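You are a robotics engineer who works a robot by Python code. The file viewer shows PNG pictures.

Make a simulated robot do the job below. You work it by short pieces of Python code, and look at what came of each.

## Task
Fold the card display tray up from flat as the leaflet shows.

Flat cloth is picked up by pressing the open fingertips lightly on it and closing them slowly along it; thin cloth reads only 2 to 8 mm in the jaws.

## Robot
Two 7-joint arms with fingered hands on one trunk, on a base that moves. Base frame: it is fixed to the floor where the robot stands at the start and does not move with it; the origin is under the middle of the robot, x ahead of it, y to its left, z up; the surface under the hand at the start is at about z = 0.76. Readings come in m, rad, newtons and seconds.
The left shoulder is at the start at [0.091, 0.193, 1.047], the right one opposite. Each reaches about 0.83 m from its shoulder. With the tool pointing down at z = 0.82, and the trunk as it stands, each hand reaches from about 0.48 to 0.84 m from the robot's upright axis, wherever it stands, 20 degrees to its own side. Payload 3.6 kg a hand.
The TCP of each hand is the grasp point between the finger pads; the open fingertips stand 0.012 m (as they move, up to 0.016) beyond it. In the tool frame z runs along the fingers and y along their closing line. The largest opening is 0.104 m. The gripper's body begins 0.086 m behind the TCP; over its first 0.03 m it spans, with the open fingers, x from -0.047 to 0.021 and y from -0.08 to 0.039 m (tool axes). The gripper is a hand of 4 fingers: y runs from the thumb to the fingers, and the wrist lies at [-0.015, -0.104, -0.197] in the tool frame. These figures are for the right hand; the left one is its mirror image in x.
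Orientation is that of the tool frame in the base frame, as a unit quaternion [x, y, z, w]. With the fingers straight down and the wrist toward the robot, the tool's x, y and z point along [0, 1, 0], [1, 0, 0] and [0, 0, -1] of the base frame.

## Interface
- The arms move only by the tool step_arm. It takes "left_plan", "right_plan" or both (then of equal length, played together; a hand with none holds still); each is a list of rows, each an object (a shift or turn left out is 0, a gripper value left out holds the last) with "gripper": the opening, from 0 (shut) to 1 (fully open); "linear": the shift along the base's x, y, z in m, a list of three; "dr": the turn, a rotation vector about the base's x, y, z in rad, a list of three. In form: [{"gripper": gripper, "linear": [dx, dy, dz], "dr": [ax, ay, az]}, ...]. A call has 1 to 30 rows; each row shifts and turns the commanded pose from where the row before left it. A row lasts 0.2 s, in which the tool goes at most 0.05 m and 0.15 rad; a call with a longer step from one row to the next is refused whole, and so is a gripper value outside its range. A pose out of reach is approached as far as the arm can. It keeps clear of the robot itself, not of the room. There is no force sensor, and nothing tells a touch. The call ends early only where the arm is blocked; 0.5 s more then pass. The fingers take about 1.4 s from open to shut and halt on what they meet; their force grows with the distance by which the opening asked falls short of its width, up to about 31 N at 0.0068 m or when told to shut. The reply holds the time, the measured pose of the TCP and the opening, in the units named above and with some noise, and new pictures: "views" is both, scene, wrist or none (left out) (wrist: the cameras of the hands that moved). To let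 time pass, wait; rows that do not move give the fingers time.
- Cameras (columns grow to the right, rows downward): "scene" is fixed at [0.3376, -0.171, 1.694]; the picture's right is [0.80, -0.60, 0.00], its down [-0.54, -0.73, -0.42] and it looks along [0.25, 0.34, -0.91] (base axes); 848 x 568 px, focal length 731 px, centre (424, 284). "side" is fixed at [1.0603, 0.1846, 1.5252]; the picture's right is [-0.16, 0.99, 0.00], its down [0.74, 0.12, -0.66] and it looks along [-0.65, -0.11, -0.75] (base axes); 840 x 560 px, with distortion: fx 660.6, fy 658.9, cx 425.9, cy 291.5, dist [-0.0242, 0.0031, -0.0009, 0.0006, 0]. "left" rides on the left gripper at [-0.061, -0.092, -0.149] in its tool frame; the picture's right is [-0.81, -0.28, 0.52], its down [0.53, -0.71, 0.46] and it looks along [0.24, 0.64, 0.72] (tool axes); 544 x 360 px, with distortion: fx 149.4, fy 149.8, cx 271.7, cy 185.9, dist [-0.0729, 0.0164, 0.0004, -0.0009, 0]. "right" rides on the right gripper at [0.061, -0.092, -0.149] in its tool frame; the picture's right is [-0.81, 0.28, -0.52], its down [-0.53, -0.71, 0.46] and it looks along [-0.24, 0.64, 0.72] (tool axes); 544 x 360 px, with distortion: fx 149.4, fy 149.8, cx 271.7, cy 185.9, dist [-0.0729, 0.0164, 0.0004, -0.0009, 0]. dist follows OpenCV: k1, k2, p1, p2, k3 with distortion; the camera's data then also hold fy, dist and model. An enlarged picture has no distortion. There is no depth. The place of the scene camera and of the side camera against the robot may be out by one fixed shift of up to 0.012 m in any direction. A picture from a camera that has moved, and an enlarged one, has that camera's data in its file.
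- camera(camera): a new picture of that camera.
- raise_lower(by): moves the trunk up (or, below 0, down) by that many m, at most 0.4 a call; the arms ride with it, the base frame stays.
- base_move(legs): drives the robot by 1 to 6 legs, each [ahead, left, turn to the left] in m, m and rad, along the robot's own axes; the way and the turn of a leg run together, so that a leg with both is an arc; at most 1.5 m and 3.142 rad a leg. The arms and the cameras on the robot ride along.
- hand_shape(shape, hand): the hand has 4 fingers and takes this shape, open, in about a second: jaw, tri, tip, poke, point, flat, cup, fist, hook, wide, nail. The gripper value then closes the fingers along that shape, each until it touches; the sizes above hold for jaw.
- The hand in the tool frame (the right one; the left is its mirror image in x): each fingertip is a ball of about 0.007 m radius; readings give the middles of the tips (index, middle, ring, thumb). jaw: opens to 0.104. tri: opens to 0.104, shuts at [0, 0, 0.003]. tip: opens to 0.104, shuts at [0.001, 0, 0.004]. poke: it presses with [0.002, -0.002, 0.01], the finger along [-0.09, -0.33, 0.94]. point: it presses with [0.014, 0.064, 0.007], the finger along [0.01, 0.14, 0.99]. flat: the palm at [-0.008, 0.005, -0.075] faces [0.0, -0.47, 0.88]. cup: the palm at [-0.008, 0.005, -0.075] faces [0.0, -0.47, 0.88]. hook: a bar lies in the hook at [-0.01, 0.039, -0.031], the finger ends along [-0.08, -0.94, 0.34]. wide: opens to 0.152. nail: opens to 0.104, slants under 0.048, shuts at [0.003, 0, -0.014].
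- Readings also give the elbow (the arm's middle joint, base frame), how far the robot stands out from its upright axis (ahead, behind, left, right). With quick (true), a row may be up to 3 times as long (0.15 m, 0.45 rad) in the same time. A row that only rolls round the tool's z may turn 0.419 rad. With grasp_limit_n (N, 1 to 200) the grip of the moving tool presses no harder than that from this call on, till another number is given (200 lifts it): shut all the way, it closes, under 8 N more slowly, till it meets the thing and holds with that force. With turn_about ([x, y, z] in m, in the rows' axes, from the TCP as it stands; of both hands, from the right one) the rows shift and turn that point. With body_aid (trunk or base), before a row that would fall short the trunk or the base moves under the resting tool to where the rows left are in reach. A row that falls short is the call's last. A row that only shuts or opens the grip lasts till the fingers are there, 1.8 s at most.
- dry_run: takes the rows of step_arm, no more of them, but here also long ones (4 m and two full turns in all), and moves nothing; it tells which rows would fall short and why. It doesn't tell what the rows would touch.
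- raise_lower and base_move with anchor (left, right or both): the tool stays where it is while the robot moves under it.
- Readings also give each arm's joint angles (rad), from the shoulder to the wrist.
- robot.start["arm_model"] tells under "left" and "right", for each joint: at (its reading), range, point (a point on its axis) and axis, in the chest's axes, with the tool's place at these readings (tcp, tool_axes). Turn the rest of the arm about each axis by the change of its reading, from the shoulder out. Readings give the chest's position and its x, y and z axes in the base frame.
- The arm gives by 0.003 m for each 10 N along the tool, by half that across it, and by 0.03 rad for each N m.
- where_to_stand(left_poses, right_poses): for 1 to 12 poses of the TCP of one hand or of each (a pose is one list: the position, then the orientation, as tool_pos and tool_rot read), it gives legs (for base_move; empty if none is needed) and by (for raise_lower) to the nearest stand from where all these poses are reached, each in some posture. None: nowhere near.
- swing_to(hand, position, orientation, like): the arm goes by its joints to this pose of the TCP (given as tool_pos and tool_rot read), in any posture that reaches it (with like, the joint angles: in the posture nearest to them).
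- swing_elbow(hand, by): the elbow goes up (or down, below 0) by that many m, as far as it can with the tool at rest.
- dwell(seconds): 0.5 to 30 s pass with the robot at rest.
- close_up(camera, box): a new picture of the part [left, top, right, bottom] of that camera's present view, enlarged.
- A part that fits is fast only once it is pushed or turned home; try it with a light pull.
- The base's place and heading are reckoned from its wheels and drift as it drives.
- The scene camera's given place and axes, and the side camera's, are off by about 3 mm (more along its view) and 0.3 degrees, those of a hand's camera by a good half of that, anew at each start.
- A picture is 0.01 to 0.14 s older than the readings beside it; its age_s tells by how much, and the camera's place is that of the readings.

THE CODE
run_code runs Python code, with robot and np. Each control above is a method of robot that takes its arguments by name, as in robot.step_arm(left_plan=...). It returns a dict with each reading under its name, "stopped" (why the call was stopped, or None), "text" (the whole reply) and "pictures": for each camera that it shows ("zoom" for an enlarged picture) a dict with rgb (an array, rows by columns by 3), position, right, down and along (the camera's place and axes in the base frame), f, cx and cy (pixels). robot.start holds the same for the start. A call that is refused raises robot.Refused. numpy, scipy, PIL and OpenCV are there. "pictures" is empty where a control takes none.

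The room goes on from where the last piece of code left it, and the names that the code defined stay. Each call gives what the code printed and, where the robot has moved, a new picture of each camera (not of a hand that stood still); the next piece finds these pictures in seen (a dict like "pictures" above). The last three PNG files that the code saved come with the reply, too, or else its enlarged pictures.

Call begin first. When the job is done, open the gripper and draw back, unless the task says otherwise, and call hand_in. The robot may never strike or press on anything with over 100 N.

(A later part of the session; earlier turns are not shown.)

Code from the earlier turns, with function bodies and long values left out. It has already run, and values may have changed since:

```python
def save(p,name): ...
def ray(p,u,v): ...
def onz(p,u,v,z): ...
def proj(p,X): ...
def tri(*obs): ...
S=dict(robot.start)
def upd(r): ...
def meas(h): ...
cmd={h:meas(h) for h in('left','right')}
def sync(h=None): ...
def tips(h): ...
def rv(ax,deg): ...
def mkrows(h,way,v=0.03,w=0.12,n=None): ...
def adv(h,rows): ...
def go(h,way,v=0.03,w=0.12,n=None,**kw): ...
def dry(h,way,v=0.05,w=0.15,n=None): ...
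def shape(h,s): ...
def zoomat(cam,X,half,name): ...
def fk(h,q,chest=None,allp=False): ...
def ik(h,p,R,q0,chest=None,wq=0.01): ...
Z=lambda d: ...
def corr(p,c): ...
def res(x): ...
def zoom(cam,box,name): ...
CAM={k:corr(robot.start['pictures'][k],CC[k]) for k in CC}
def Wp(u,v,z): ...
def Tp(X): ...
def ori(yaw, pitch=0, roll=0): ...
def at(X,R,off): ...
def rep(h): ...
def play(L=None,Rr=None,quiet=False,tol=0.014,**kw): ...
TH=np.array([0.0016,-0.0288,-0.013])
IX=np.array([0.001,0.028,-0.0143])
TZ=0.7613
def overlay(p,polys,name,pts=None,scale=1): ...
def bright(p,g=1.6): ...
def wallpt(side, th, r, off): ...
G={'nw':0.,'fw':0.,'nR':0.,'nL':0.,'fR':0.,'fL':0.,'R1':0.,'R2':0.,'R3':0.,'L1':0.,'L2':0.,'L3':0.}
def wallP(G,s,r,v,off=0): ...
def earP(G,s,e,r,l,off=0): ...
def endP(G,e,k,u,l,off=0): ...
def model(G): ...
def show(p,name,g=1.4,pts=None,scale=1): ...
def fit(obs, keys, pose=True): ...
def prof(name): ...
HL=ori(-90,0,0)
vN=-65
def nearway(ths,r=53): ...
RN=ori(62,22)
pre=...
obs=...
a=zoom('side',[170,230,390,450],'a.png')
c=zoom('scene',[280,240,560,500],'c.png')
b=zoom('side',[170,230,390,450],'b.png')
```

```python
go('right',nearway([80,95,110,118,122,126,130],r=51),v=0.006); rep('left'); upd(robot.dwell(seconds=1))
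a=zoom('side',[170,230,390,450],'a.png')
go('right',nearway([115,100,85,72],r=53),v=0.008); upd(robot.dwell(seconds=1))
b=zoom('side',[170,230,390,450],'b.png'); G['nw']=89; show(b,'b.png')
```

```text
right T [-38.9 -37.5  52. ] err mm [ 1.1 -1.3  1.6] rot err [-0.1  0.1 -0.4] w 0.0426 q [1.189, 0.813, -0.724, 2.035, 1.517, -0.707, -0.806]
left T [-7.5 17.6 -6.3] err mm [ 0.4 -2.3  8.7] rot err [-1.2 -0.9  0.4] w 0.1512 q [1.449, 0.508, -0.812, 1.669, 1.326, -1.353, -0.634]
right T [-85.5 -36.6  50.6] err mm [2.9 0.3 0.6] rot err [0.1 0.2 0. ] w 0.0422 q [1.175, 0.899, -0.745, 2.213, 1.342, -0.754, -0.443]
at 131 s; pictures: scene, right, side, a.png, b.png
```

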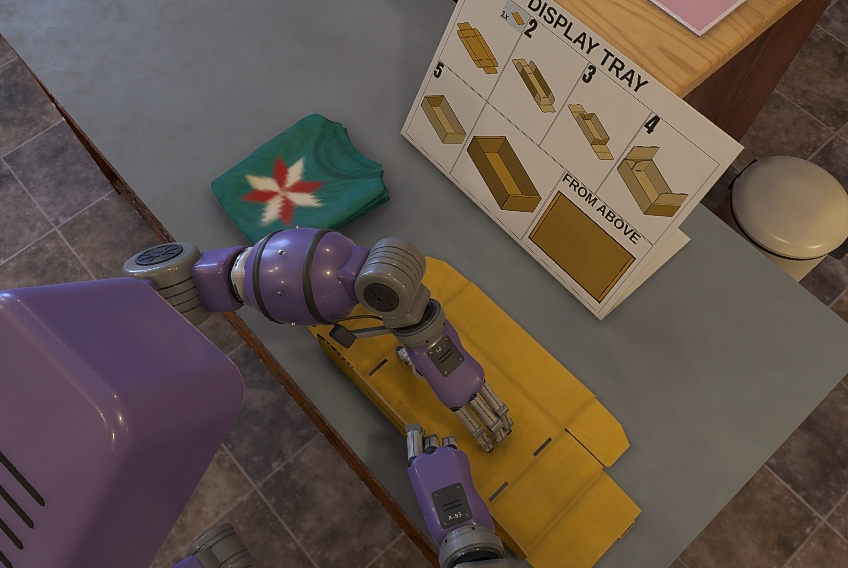

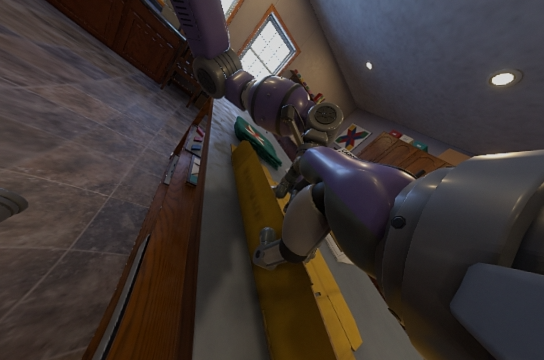

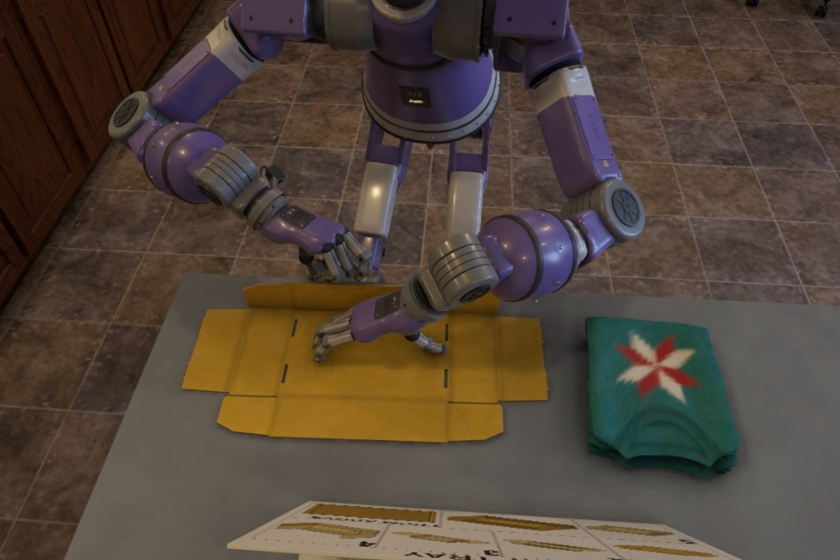

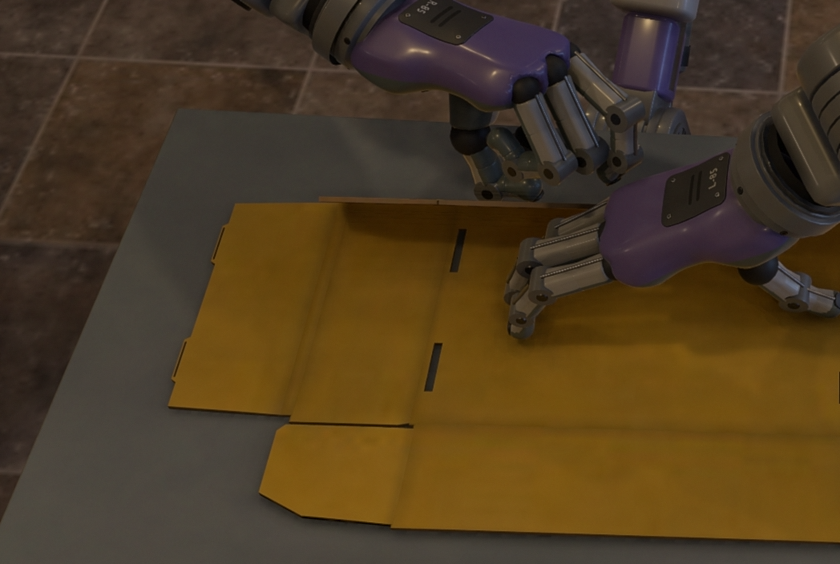

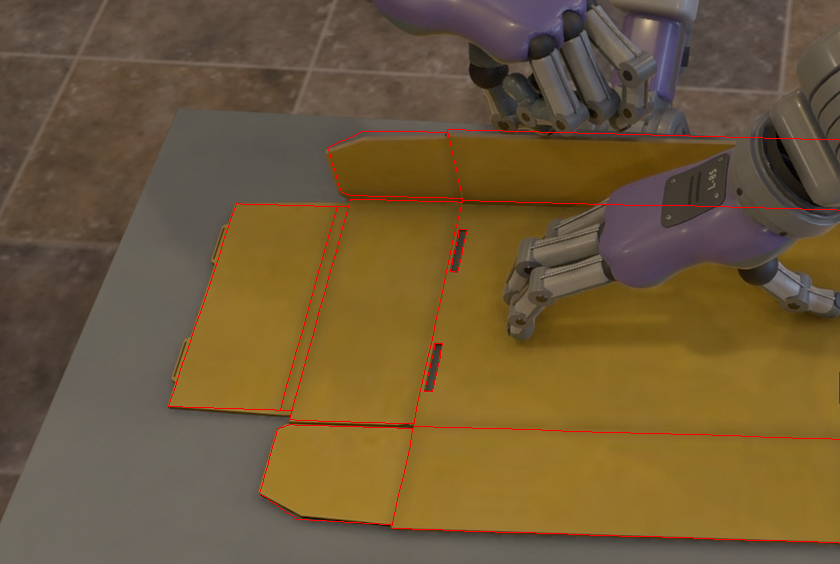

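```python
G['nw']=91
print('leaflet',Tp(onz(CAM['scene'],402,133,TZ)),Tp(onz(CAM['scene'],601,319,TZ)),'top',Tp(tri((CAM['scene'],743,148),(CAM['side'],228,546))[0]))
go('right',[at(Wp(-105,-75,90),ori(62,25,0),TH),at(Wp(-60,-170,130),ori(50,10,0),TH)],v=0.02)
go('left',[(Wp(-8,20,10),HL),(Wp(-18,24,10),ori(-90))],v=0.006); HL=ori(-90); go('left',[(Wp(-18,24,-14),HL)],v=0.006)
RF=ori(25,-7); vF=-95
way=[at(Wp(120,-130,110),RF,IX),at(Wp(152,vF,40),RF,IX)]
print(dry('right',way+[at(Wp(152,vF,7),RF,IX)]))
go('right',way,v=0.02); go('right',[at(Wp(152,vF,15),RF,IX)],v=0.008)
for z in (11,9,7):
    go('right',[at(Wp(152,vF,z),RF,IX)],quiet=True); upd(robot.dwell(seconds=0.5)); rep('right'); print(z,Tp(tips('right'))[[0,3]].tolist())
a=zoomat('side',Wp(140,vF,15),70,'a.png'); b=zoom('right',[240,150,330,230],'b.png')
```

```text
leaflet [242.3 369.8   0. ] [227.7 -47.7   0. ] top [373.7 -53.7 261.4]
right T [ -37.4 -149.5  121.7] err mm [ 1.7 -1.9 -0.5] rot err [-0.1  0.4  0.3] w 0.0423 q [1.52, 0.96, -0.675, 2.018, 1.485, -1.196, -0.154]
left T [-19.   22.8  10.7] err mm [-1.  -1.2  0.7] rot err [ 0.  -0.2  0. ] w 0.1518 q [1.478, 0.538, -0.822, 1.742, 1.34, -1.391, -0.555]
left T [-17.2  22.8  -6.7] err mm [ 0.8 -1.2  7.3] rot err [-0.4 -0.5  0. ] w 0.1519 q [1.442, 0.538, -0.827, 1.723, 1.323, -1.351, -0.592]
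every row is in reach
right fingertips at the last pose, as now bent (base frame): [[0.697, -0.06, 0.769], [0.679, -0.083, 0.805], [0.686, -0.097, 0.814], [0.649, -0.089, 0.777]]
right T [ 126.  -110.6   29.2] err mm [ 0.4 -2.2 -0. ] rot err [ 0.   0.4 -0. ] w 0.0423 q [1.796, 0.375, -0.997, 1.196, 1.021, -1.283, 0.094]
right T [ 127.6 -109.1    4.5] err mm [ 2.  -0.8  0.3] rot err [ 0.1  0.4 -0. ] w 0.0423 q [1.758, 0.367, -1.002, 1.168, 1.0, -1.234, 0.077]
right T [ 128.2 -108.1   -0.6] err mm [ 2.5  0.3 -0.8] rot err [ 0.1  0.4 -0. ] w 0.0423 q [1.752, 0.363, -1.004, 1.162, 0.997, -1.225, 0.075]
11 [[154.6, -94.8, 10.1], [103.3, -118.1, 18.0]]
right T [ 128.1 -110.    -2.7] err mm [ 2.5 -1.6 -0.9] rot err [ 0.1  0.4 -0. ] w 0.0423 q [1.751, 0.363, -1.004, 1.161, 0.995, -1.223, 0.073]
9 [[154.5, -96.7, 8.0], [103.3, -120.1, 15.9]]
right T [ 127.8 -109.1   -3.3] err mm [ 2.2 -0.7  0.5] rot err [ 0.1  0.4 -0. ] w 0.0423 q [1.747, 0.363, -1.005, 1.162, 0.995, -1.22, 0.075]
7 [[154.3, -95.7, 7.4], [103.0, -119.1, 15.3]]
at 143 s; pictures: scene, right, left, side, a.png, b.png
```

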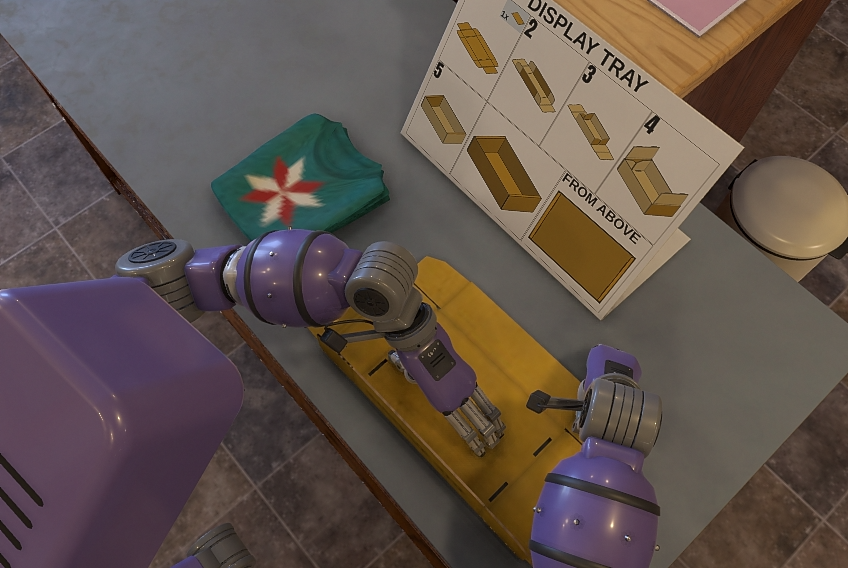

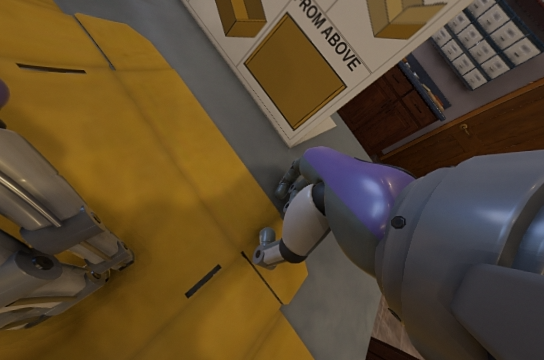

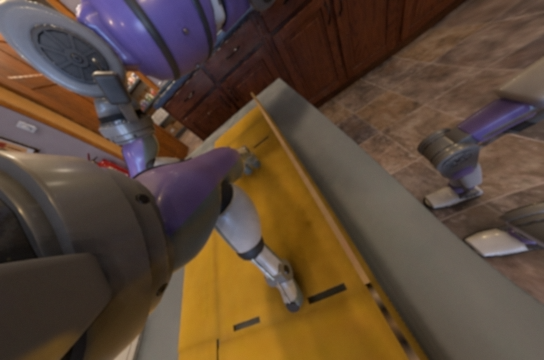

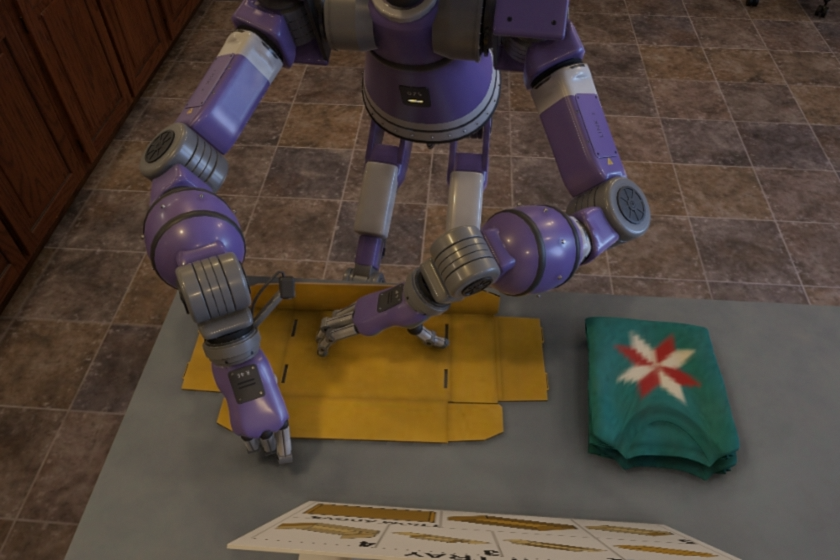

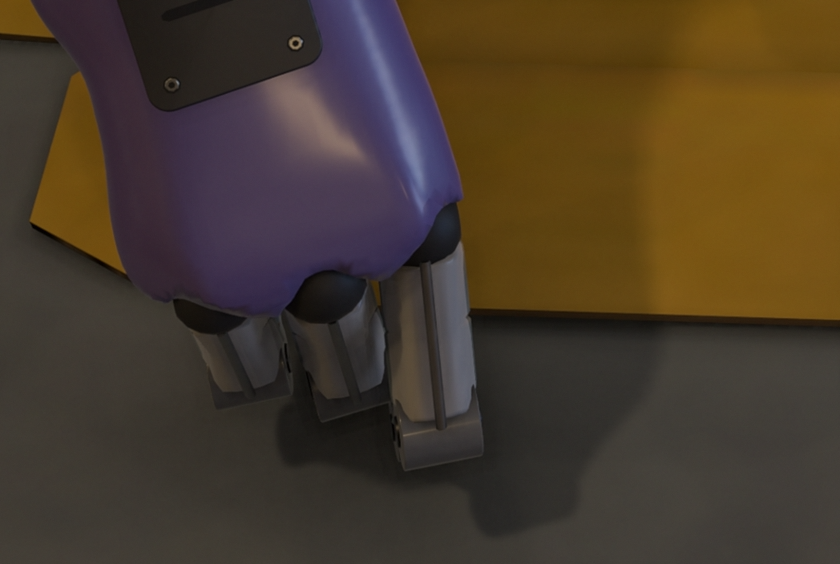

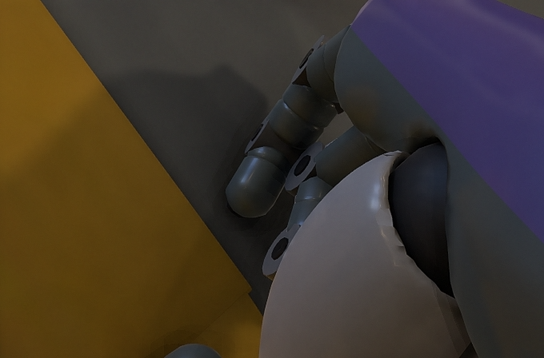

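```python
go('right',[at(Wp(152,vF,4.5),RF,IX)],quiet=True)
for i,u in enumerate((146,143,140,138)):
    go('right',[at(Wp(u,vF,4.5),RF,IX)],v=0.0015,quiet=True); upd(robot.dwell(seconds=0.5)); rep('right'); print(u,Tp(tips('right'))[0],S['right_fingertips'][0])
    if i==1: zoom('right',[255,170,315,220],'a.png')
b=zoom('right',[255,170,315,220],'b.png'); c=zoomat('side',Wp(140,-30,5),70,'c.png')
```

```text
right T [ 123.8 -109.3   -4.5] err mm [ 4.1 -0.9  1.8] rot err [ 0.2 -0.  -0. ] w 0.0422 q [1.733, 0.38, -1.002, 1.199, 0.988, -1.223, 0.093]
146 [150.1 -95.9   6.3] [0.001, 0.028, -0.0143]
right T [ 119.1 -109.    -4.4] err mm [ 2.4 -0.6  1.9] rot err [0.1 0.1 0.1] w 0.0417 q [1.728, 0.387, -1.002, 1.22, 0.984, -1.229, 0.103]
143 [145.4 -95.6   6.4] [0.001, 0.028, -0.0143]
right T [ 115.9 -108.4   -6. ] err mm [ 2.3 -0.   0.3] rot err [0.1 0.1 0.1] w 0.0425 q [1.723, 0.396, -1.002, 1.239, 0.983, -1.234, 0.112]
140 [143.7 -94.5   4.2] [0.0008, 0.0296, -0.0139]
right T [ 114.1 -108.1   -4.5] err mm [2.4 0.3 1.8] rot err [ 0.3  0.  -0.1] w 0.0431 q [1.719, 0.403, -1.0, 1.255, 0.979, -1.236, 0.12]
138 [141.3 -93.7   4.5] [0.0016, 0.0295, -0.0126]
at 150 s; pictures: scene, right, side, a.png, b.png, c.png
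```

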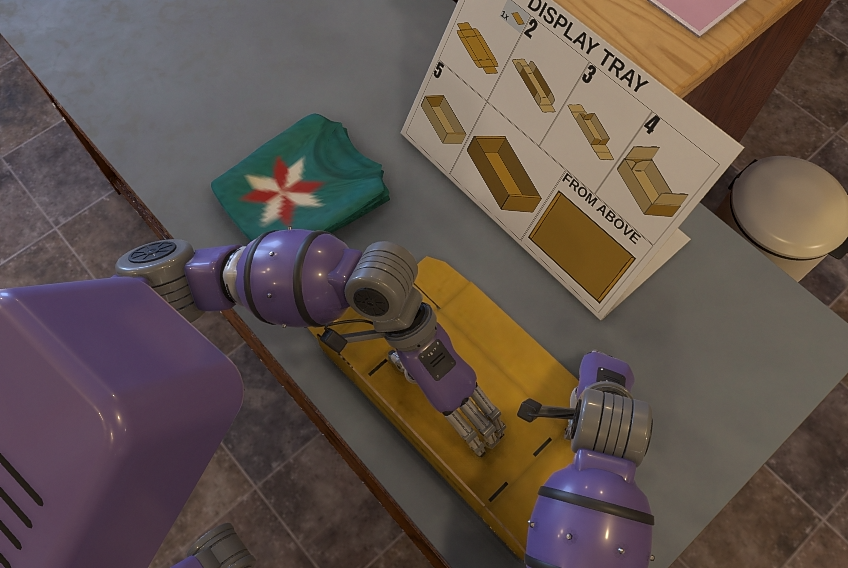

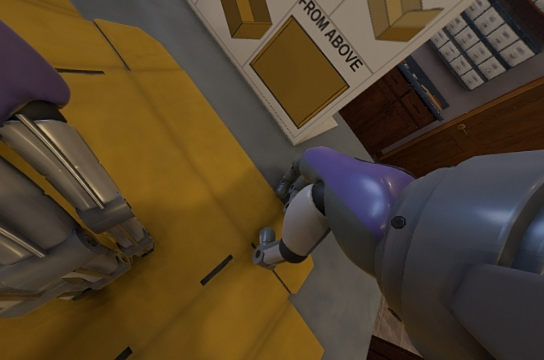

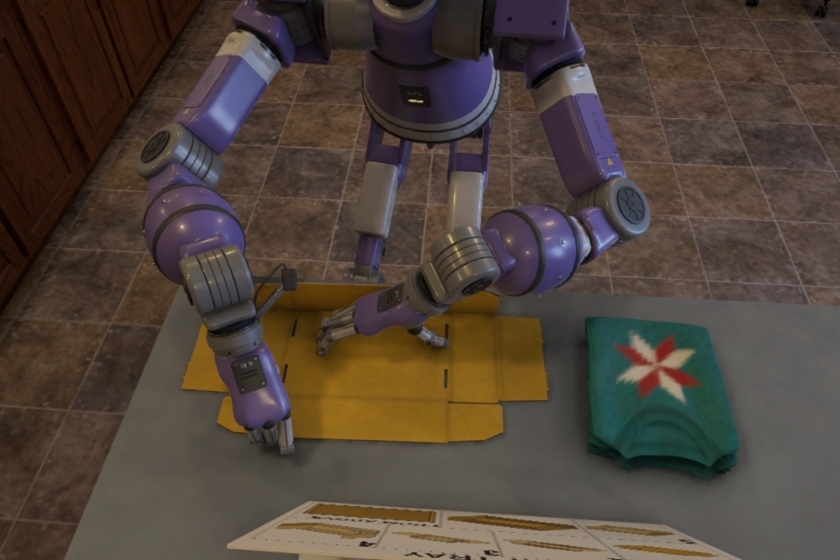

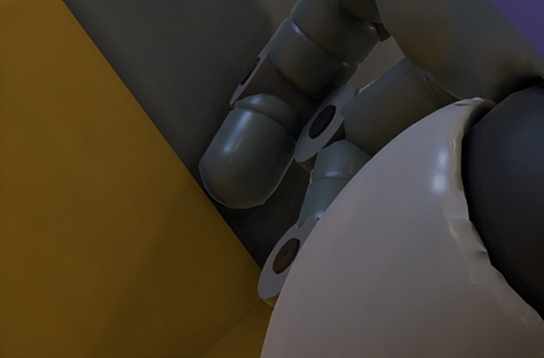

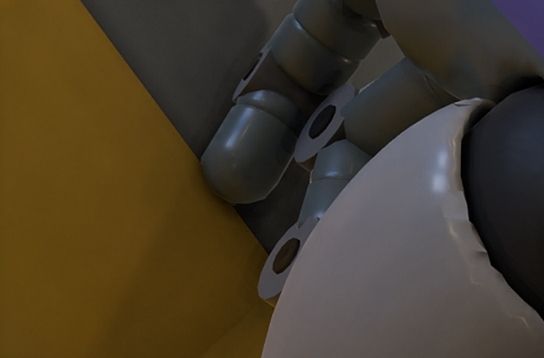

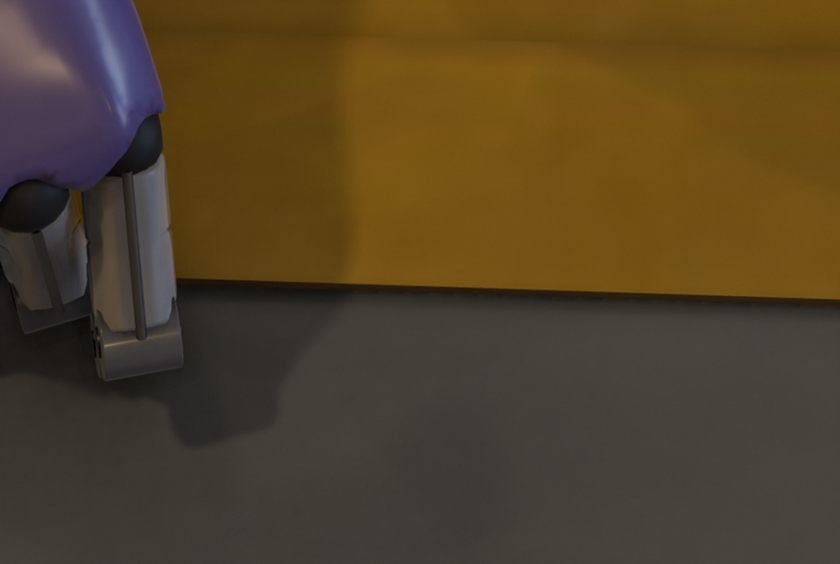

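```python
go('right',[at(Wp(137,vF,4.5),RF,IX)],quiet=True)
go('right',[at(Wp(137,vF,8),RF,IX),at(Wp(136.5,vF,12),ori(25,-10),IX),at(Wp(135.5,vF,17),ori(25,-14),IX)],v=0.0015); upd(robot.dwell(seconds=0.5)); print(Tp(tips('right'))[0],S['right_fingertips'][0])
b=zoom('right',[255,170,315,220],'b.png'); c=zoomat('side',Wp(140,-30,5),70,'c.png')
```

```text
right T [ 110.8 -110.4    8.8] err mm [ 2.7 -1.5 -1.1] rot err [ 0.   0.1 -0.2] w 0.0422 q [1.798, 0.335, -1.018, 1.133, 1.019, -1.367, 0.087]
[138.  -96.9  15.6] [0.0009, 0.0277, -0.0137]
at 154 s; pictures: scene, right, side, b.png, c.png
```

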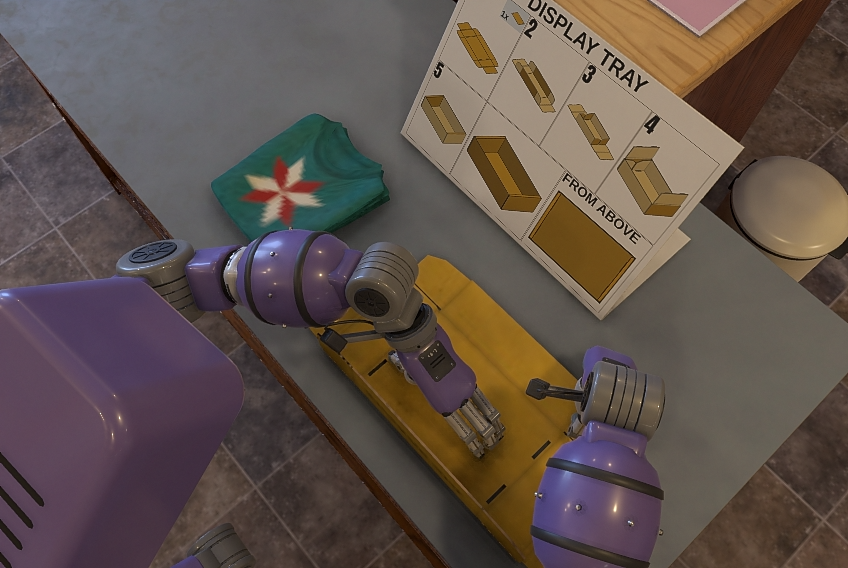

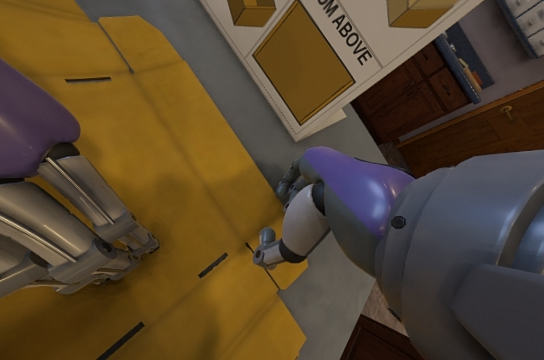

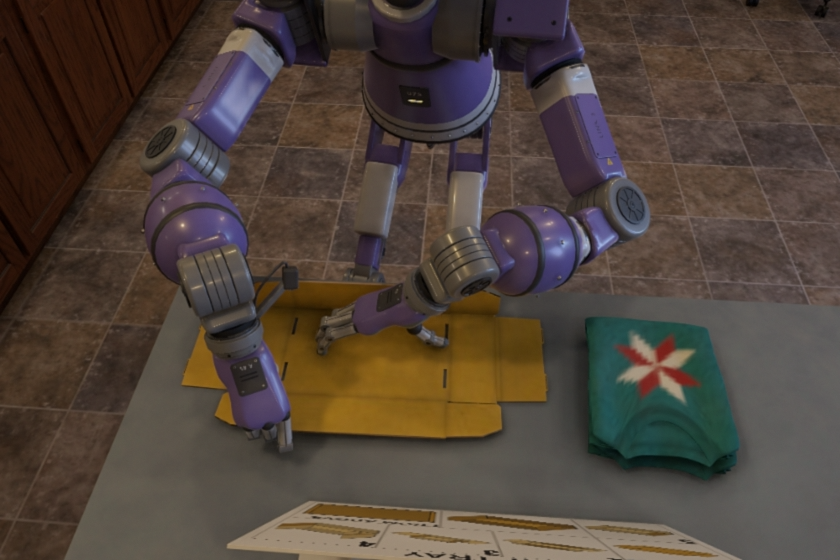

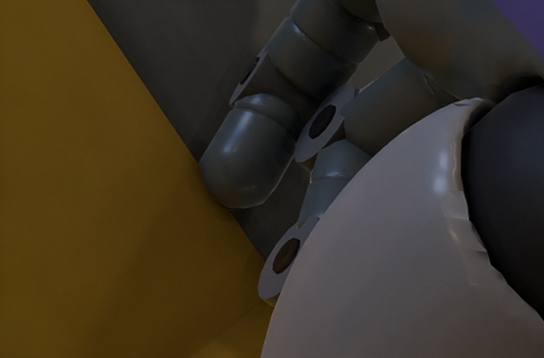

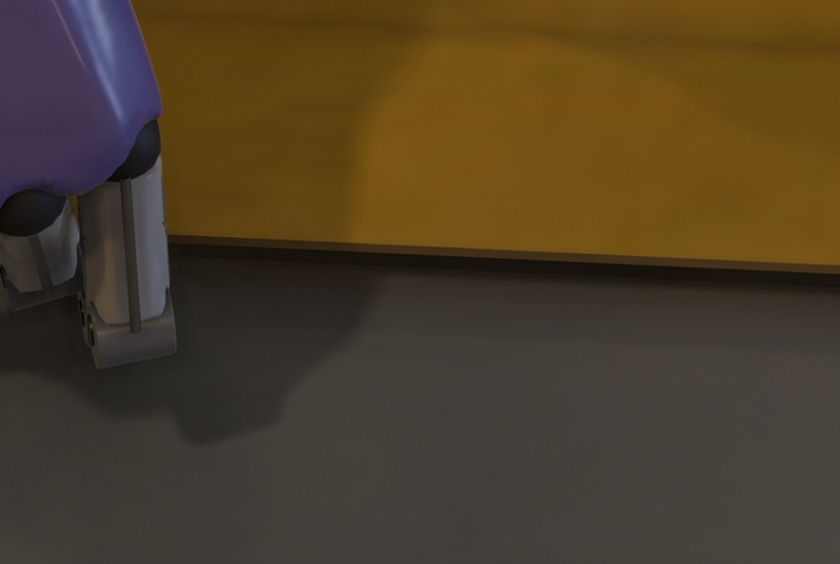

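```python
a=zoom('side',[170,260,390,460],'a.png'); b=zoom('side',[380,260,600,460],'b.png'); c=zoom('scene',[380,240,560,400],'c.png')
G['fw']=9; show(a,'a.png'); show(b,'b.png'); show(c,'c.png')
```

```text
at 154 s; pictures: a.png, b.png, c.png
```

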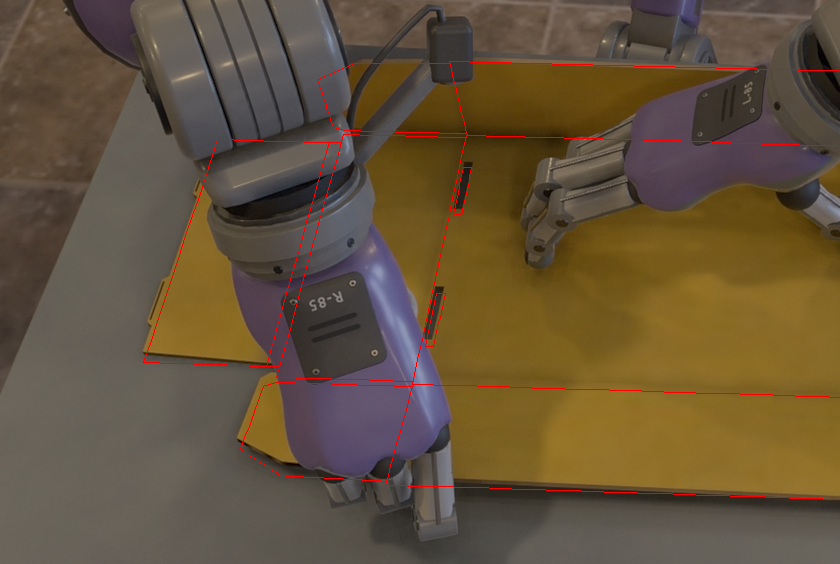

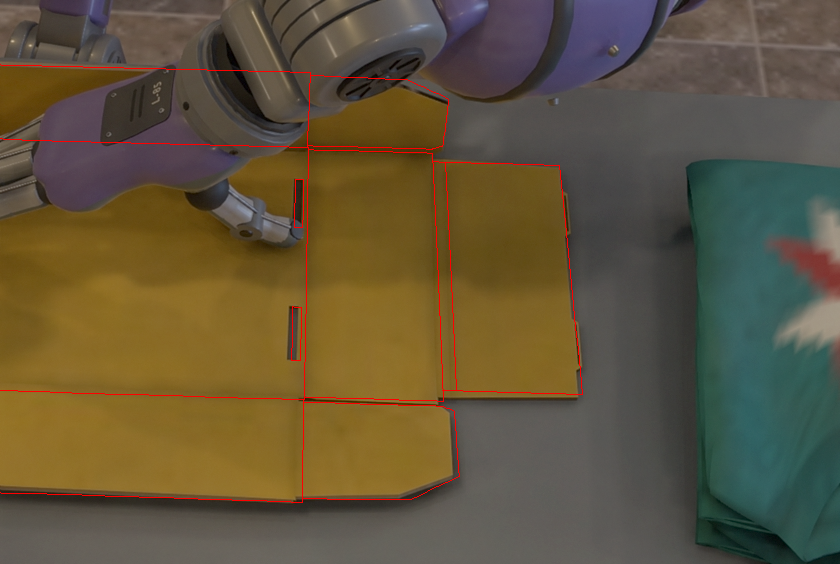

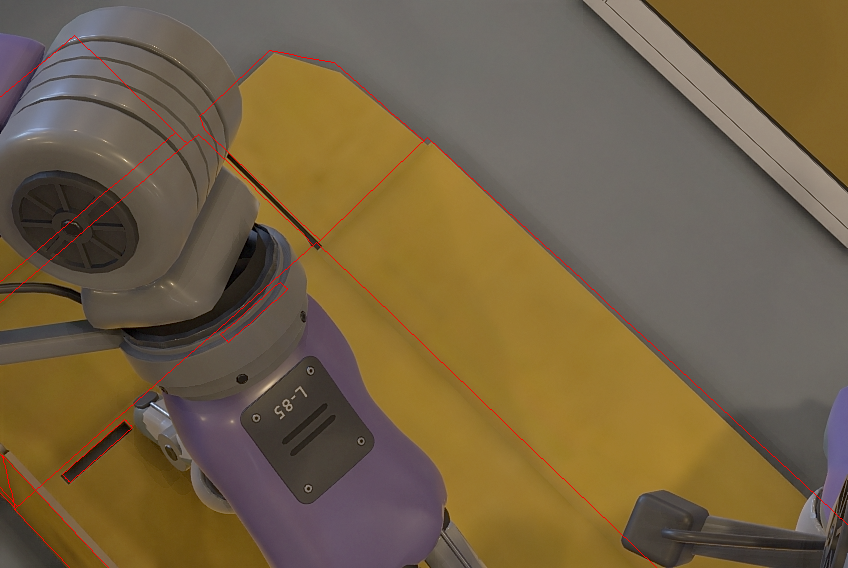

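```python
obs=[(a,(144,352),(70.5,-248.5,2)),(a,(473,162),(-56.2,-109.5,2)),(a,(425,340),(56.2,-113.8,2)),(b,(577,397),(70.5,248.5,2)),(b,(560,168),(-70.5,248.5,2)),(b,(287,359),(56.2,109.5,2)),(c,(63,477),(-56.2,113.8,2)),
(c,(432,140),lambda G:wallP(G,1,60.5,115.5)),(b,(296,497),lambda G:wallP(G,1,60.5,115.5)),(a,(238,436),lambda G:earP(G,1,-1,42.8,71.5)),(c,(275,52),lambda G:earP(G,1,1,42.8,71.5))]
fit(obs,['fw'])
tc=Tp(cmd['right'][0]+cmd['right'][1].apply(IX)); tm=Tp(tips('right'))[0]; print(tc,tm,wallP(G,1,60.5,0))
def pol(p,th):
    t=np.radians(th); d=np.array([p[0]-78,p[2]-1]); return d@[np.cos(t),np.sin(t)],d@[np.sin(t),-np.cos(t)]
print(pol(tc,G['fw']),pol(tm,G['fw']))
bias=tm-tc; r0,o0=pol(tm,G['fw']); vF=tc[1]; th0=G['fw']
def farway(ths,r,off,pf=lambda th:-14-min(th-9,22)*0.6):
    way=[]
    for th in ths:
        u,z=wallpt(1,th,r,off); way.append(at(Wp(u-bias[0],vF,z-bias[2]),ori(26,pf(th)),IX))
    return way
print(dry('right',farway(range(10,60,5),r0-1,o0),n=1))
go('right',farway([12,15,18,21,24,27,30],r0-0.7,o0),v=0.002); print(Tp(tips('right'))[0],S['right_fingertips'][0])
b=zoom('right',[255,170,315,220],'b.png'); c=zoom('side',[170,260,600,460],'c.png'); G['fw']=30; show(c,'c.png')
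```

```text
c [0.5305 0.0152] yaw 6.21 {'fw': 11.6} res mm [0.6 0.3 1.3 0.8 0.3 0.5 1.2 0.3 0.2 0.8 0.4]
[139.  -92.1  17. ] [141.5 -94.   15.6] [137.2729   0.      14.1234]
(np.float64(62.968919170249194), np.float64(-3.4518427731610064)) (np.float64(65.13766884784633), np.float64(-1.579271055997062))
every row is in reach
right fingertips at the last pose, as now bent (base frame): [[0.653, -0.065, 0.817], [0.647, -0.081, 0.861], [0.656, -0.094, 0.869], [0.61, -0.091, 0.844]]
right T [ 106.3 -109.2   33.6] err mm [ 3.6 -2.4 -2.1] rot err [ 0.1  0.3 -0.2] w 0.0413 q [1.934, 0.188, -1.047, 0.852, 1.066, -1.564, -0.007]
[132.5 -94.4  33.6] [0.0019, 0.0268, -0.0135]
at 158 s; pictures: scene, right, side, b.png, c.png
```

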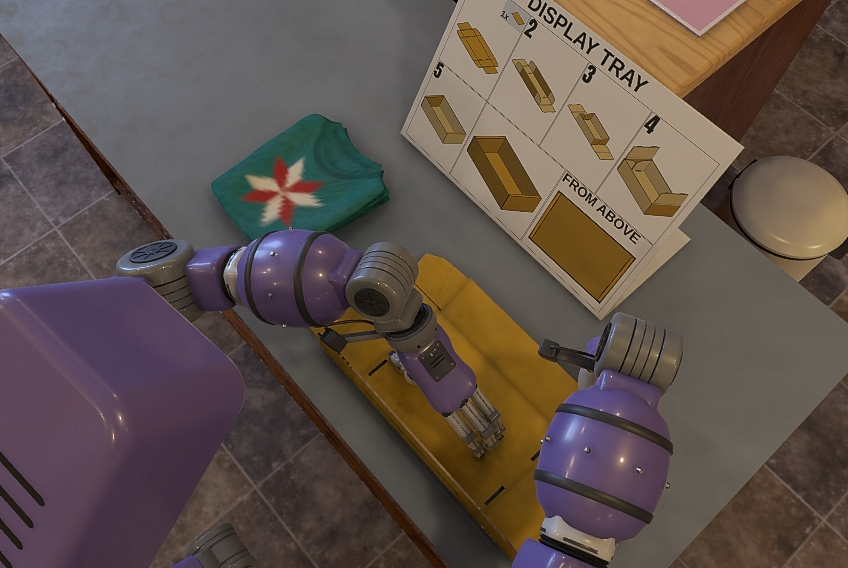

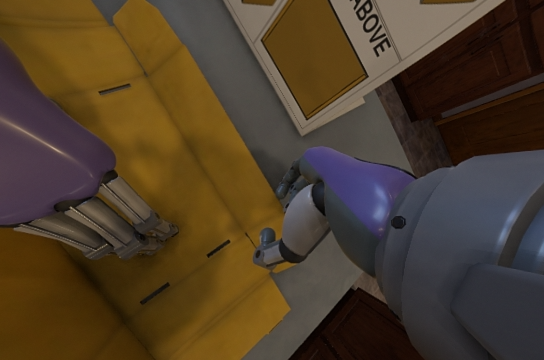

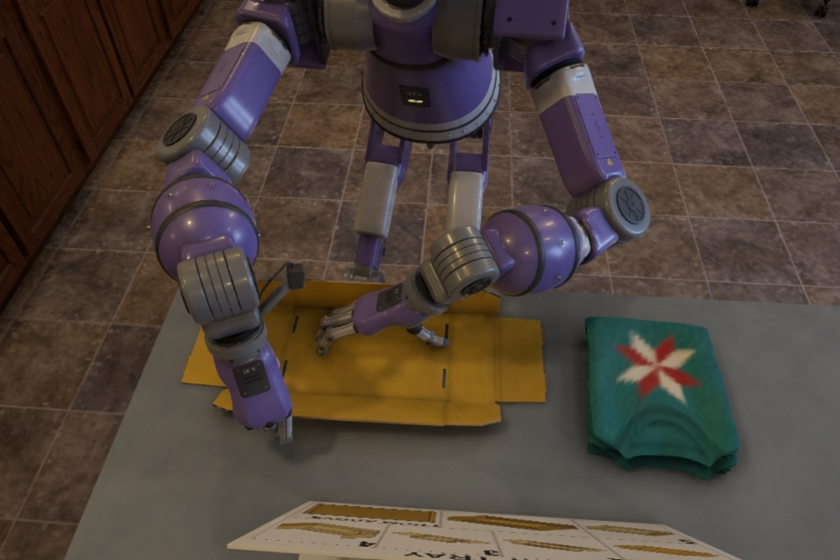

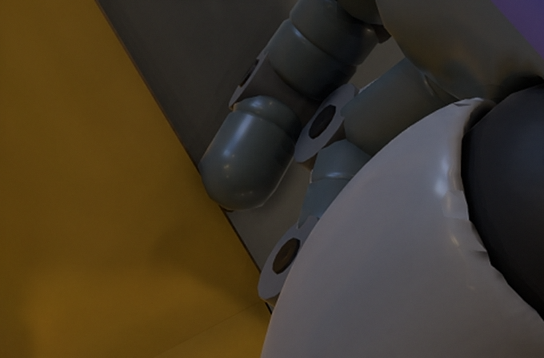

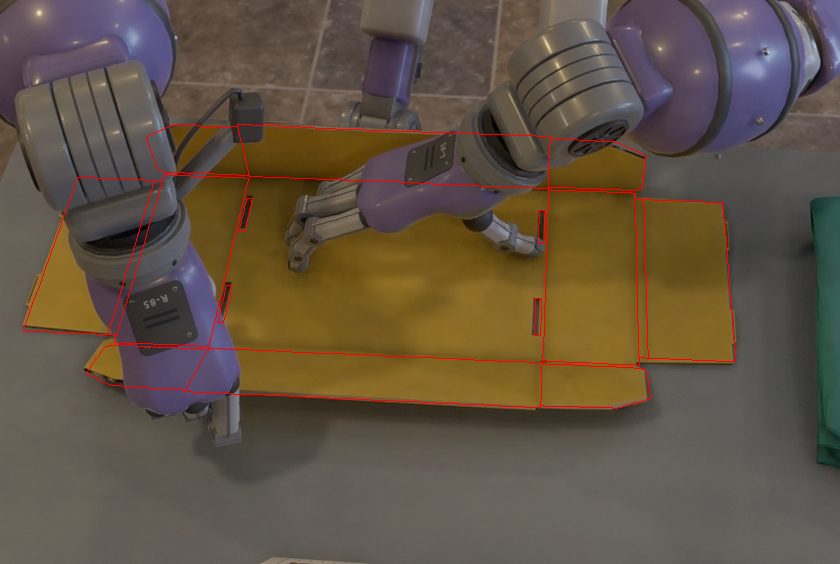

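```python
go('right',farway([33,36,39,42,45,48,51,54,57,60],r0-1.7,o0),v=0.003); print(Tp(tips('right'))[0],S['right_fingertips'][0]); rep('left')
b=zoom('right',[255,170,315,220],'b.png'); c=zoom('side',[170,260,600,460],'c.png'); G['fw']=60; show(c,'c.png')
```

```text
right T [  81.7 -109.3   58.4] err mm [ 3.6 -2.6  0.2] rot err [-0.   0.1 -0.4] w 0.0415 q [1.936, 0.278, -1.061, 1.07, 1.114, -1.649, 0.113]
[108.6 -94.6  58.1] [0.0016, 0.0274, -0.0138]
left T [-16.7  20.6  -6.1] err mm [-0.4 -3.9  7.9] rot err [-1.2 -0.8 -0.7] w 0.1517 q [1.44, 0.536, -0.826, 1.723, 1.33, -1.347, -0.602]
at 163 s; pictures: scene, right, side, b.png, c.png
```

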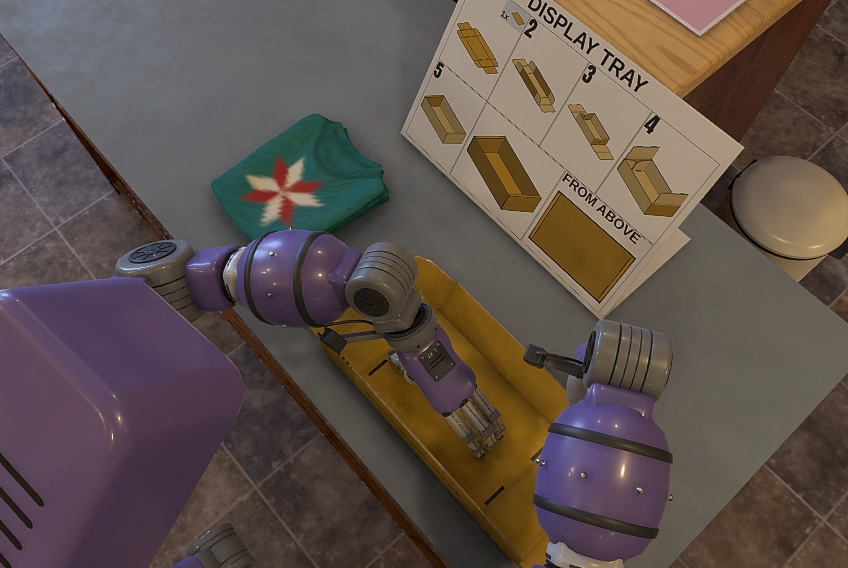

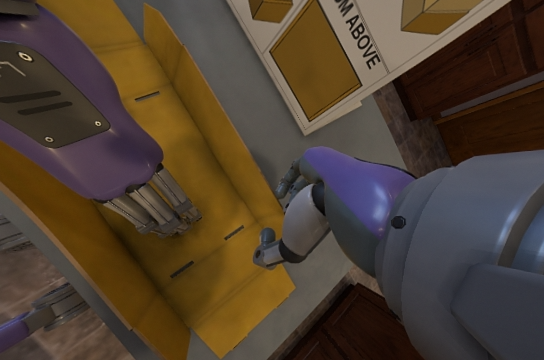

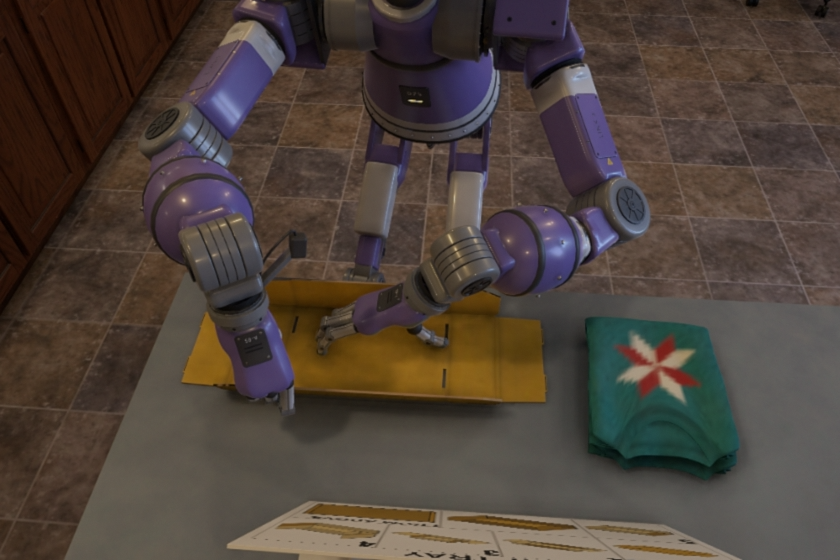

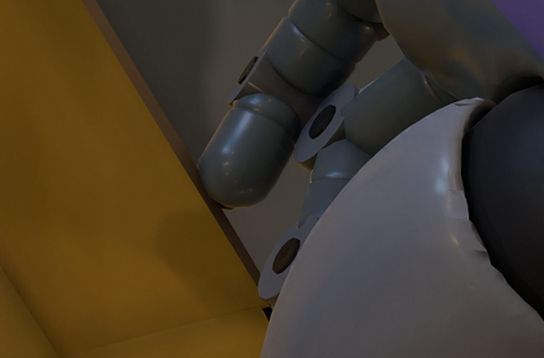

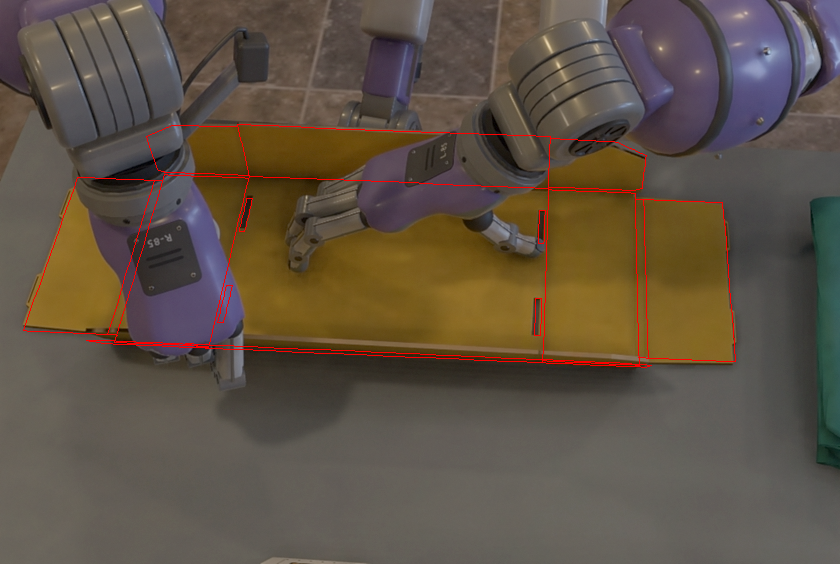

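```python
go('right',farway([52,44,36],r0-1.2,o0)+farway([28],r0+2,o0)+farway([26],r0+14,o0),v=0.005)
p,R=cmd['right']; go('right',[(p+[0.005,-0.01,0.06],ori(26,-15))],v=0.015)
shape('right','poke'); upd(robot.dwell(seconds=0.6)); print(S['right_fingertips'])
a=zoom('side',[170,260,390,460],'a.png'); b=zoom('side',[380,260,600,460],'b.png'); c=zoom('scene',[380,240,560,400],'c.png')
G['fw']=35; show(a,'a.png'); show(b,'b.png'); show(c,'c.png')
```

```text
right T [ 120.4 -107.7   35.4] err mm [ 2.2 -0.9 -1.5] rot err [ 0.1  0.1 -0.1] w 0.0412 q [1.958, 0.168, -1.058, 0.784, 1.082, -1.503, -0.042]
right T [ 123.7 -116.7   96.2] err mm [ 1.7  0.5 -0.7] rot err [ 0. -0.  0.] w 0.0412 q [1.96, 0.312, -0.976, 1.07, 1.086, -1.517, 0.051]
right poke [[0.0008, 0.0075, 0.0056], [-0.0092, -0.0028, -0.0451], [-0.0251, -0.0066, -0.0529], [0.0108, -0.0005, -0.0381]] 0.0
[[0.0017, 0.0006, 0.0029], [-0.0092, -0.0027, -0.0466], [-0.0249, -0.0071, -0.0547], [0.0066, -0.0033, -0.0414]]
at 169 s; pictures: scene, right, side, a.png, b.png, c.png
```

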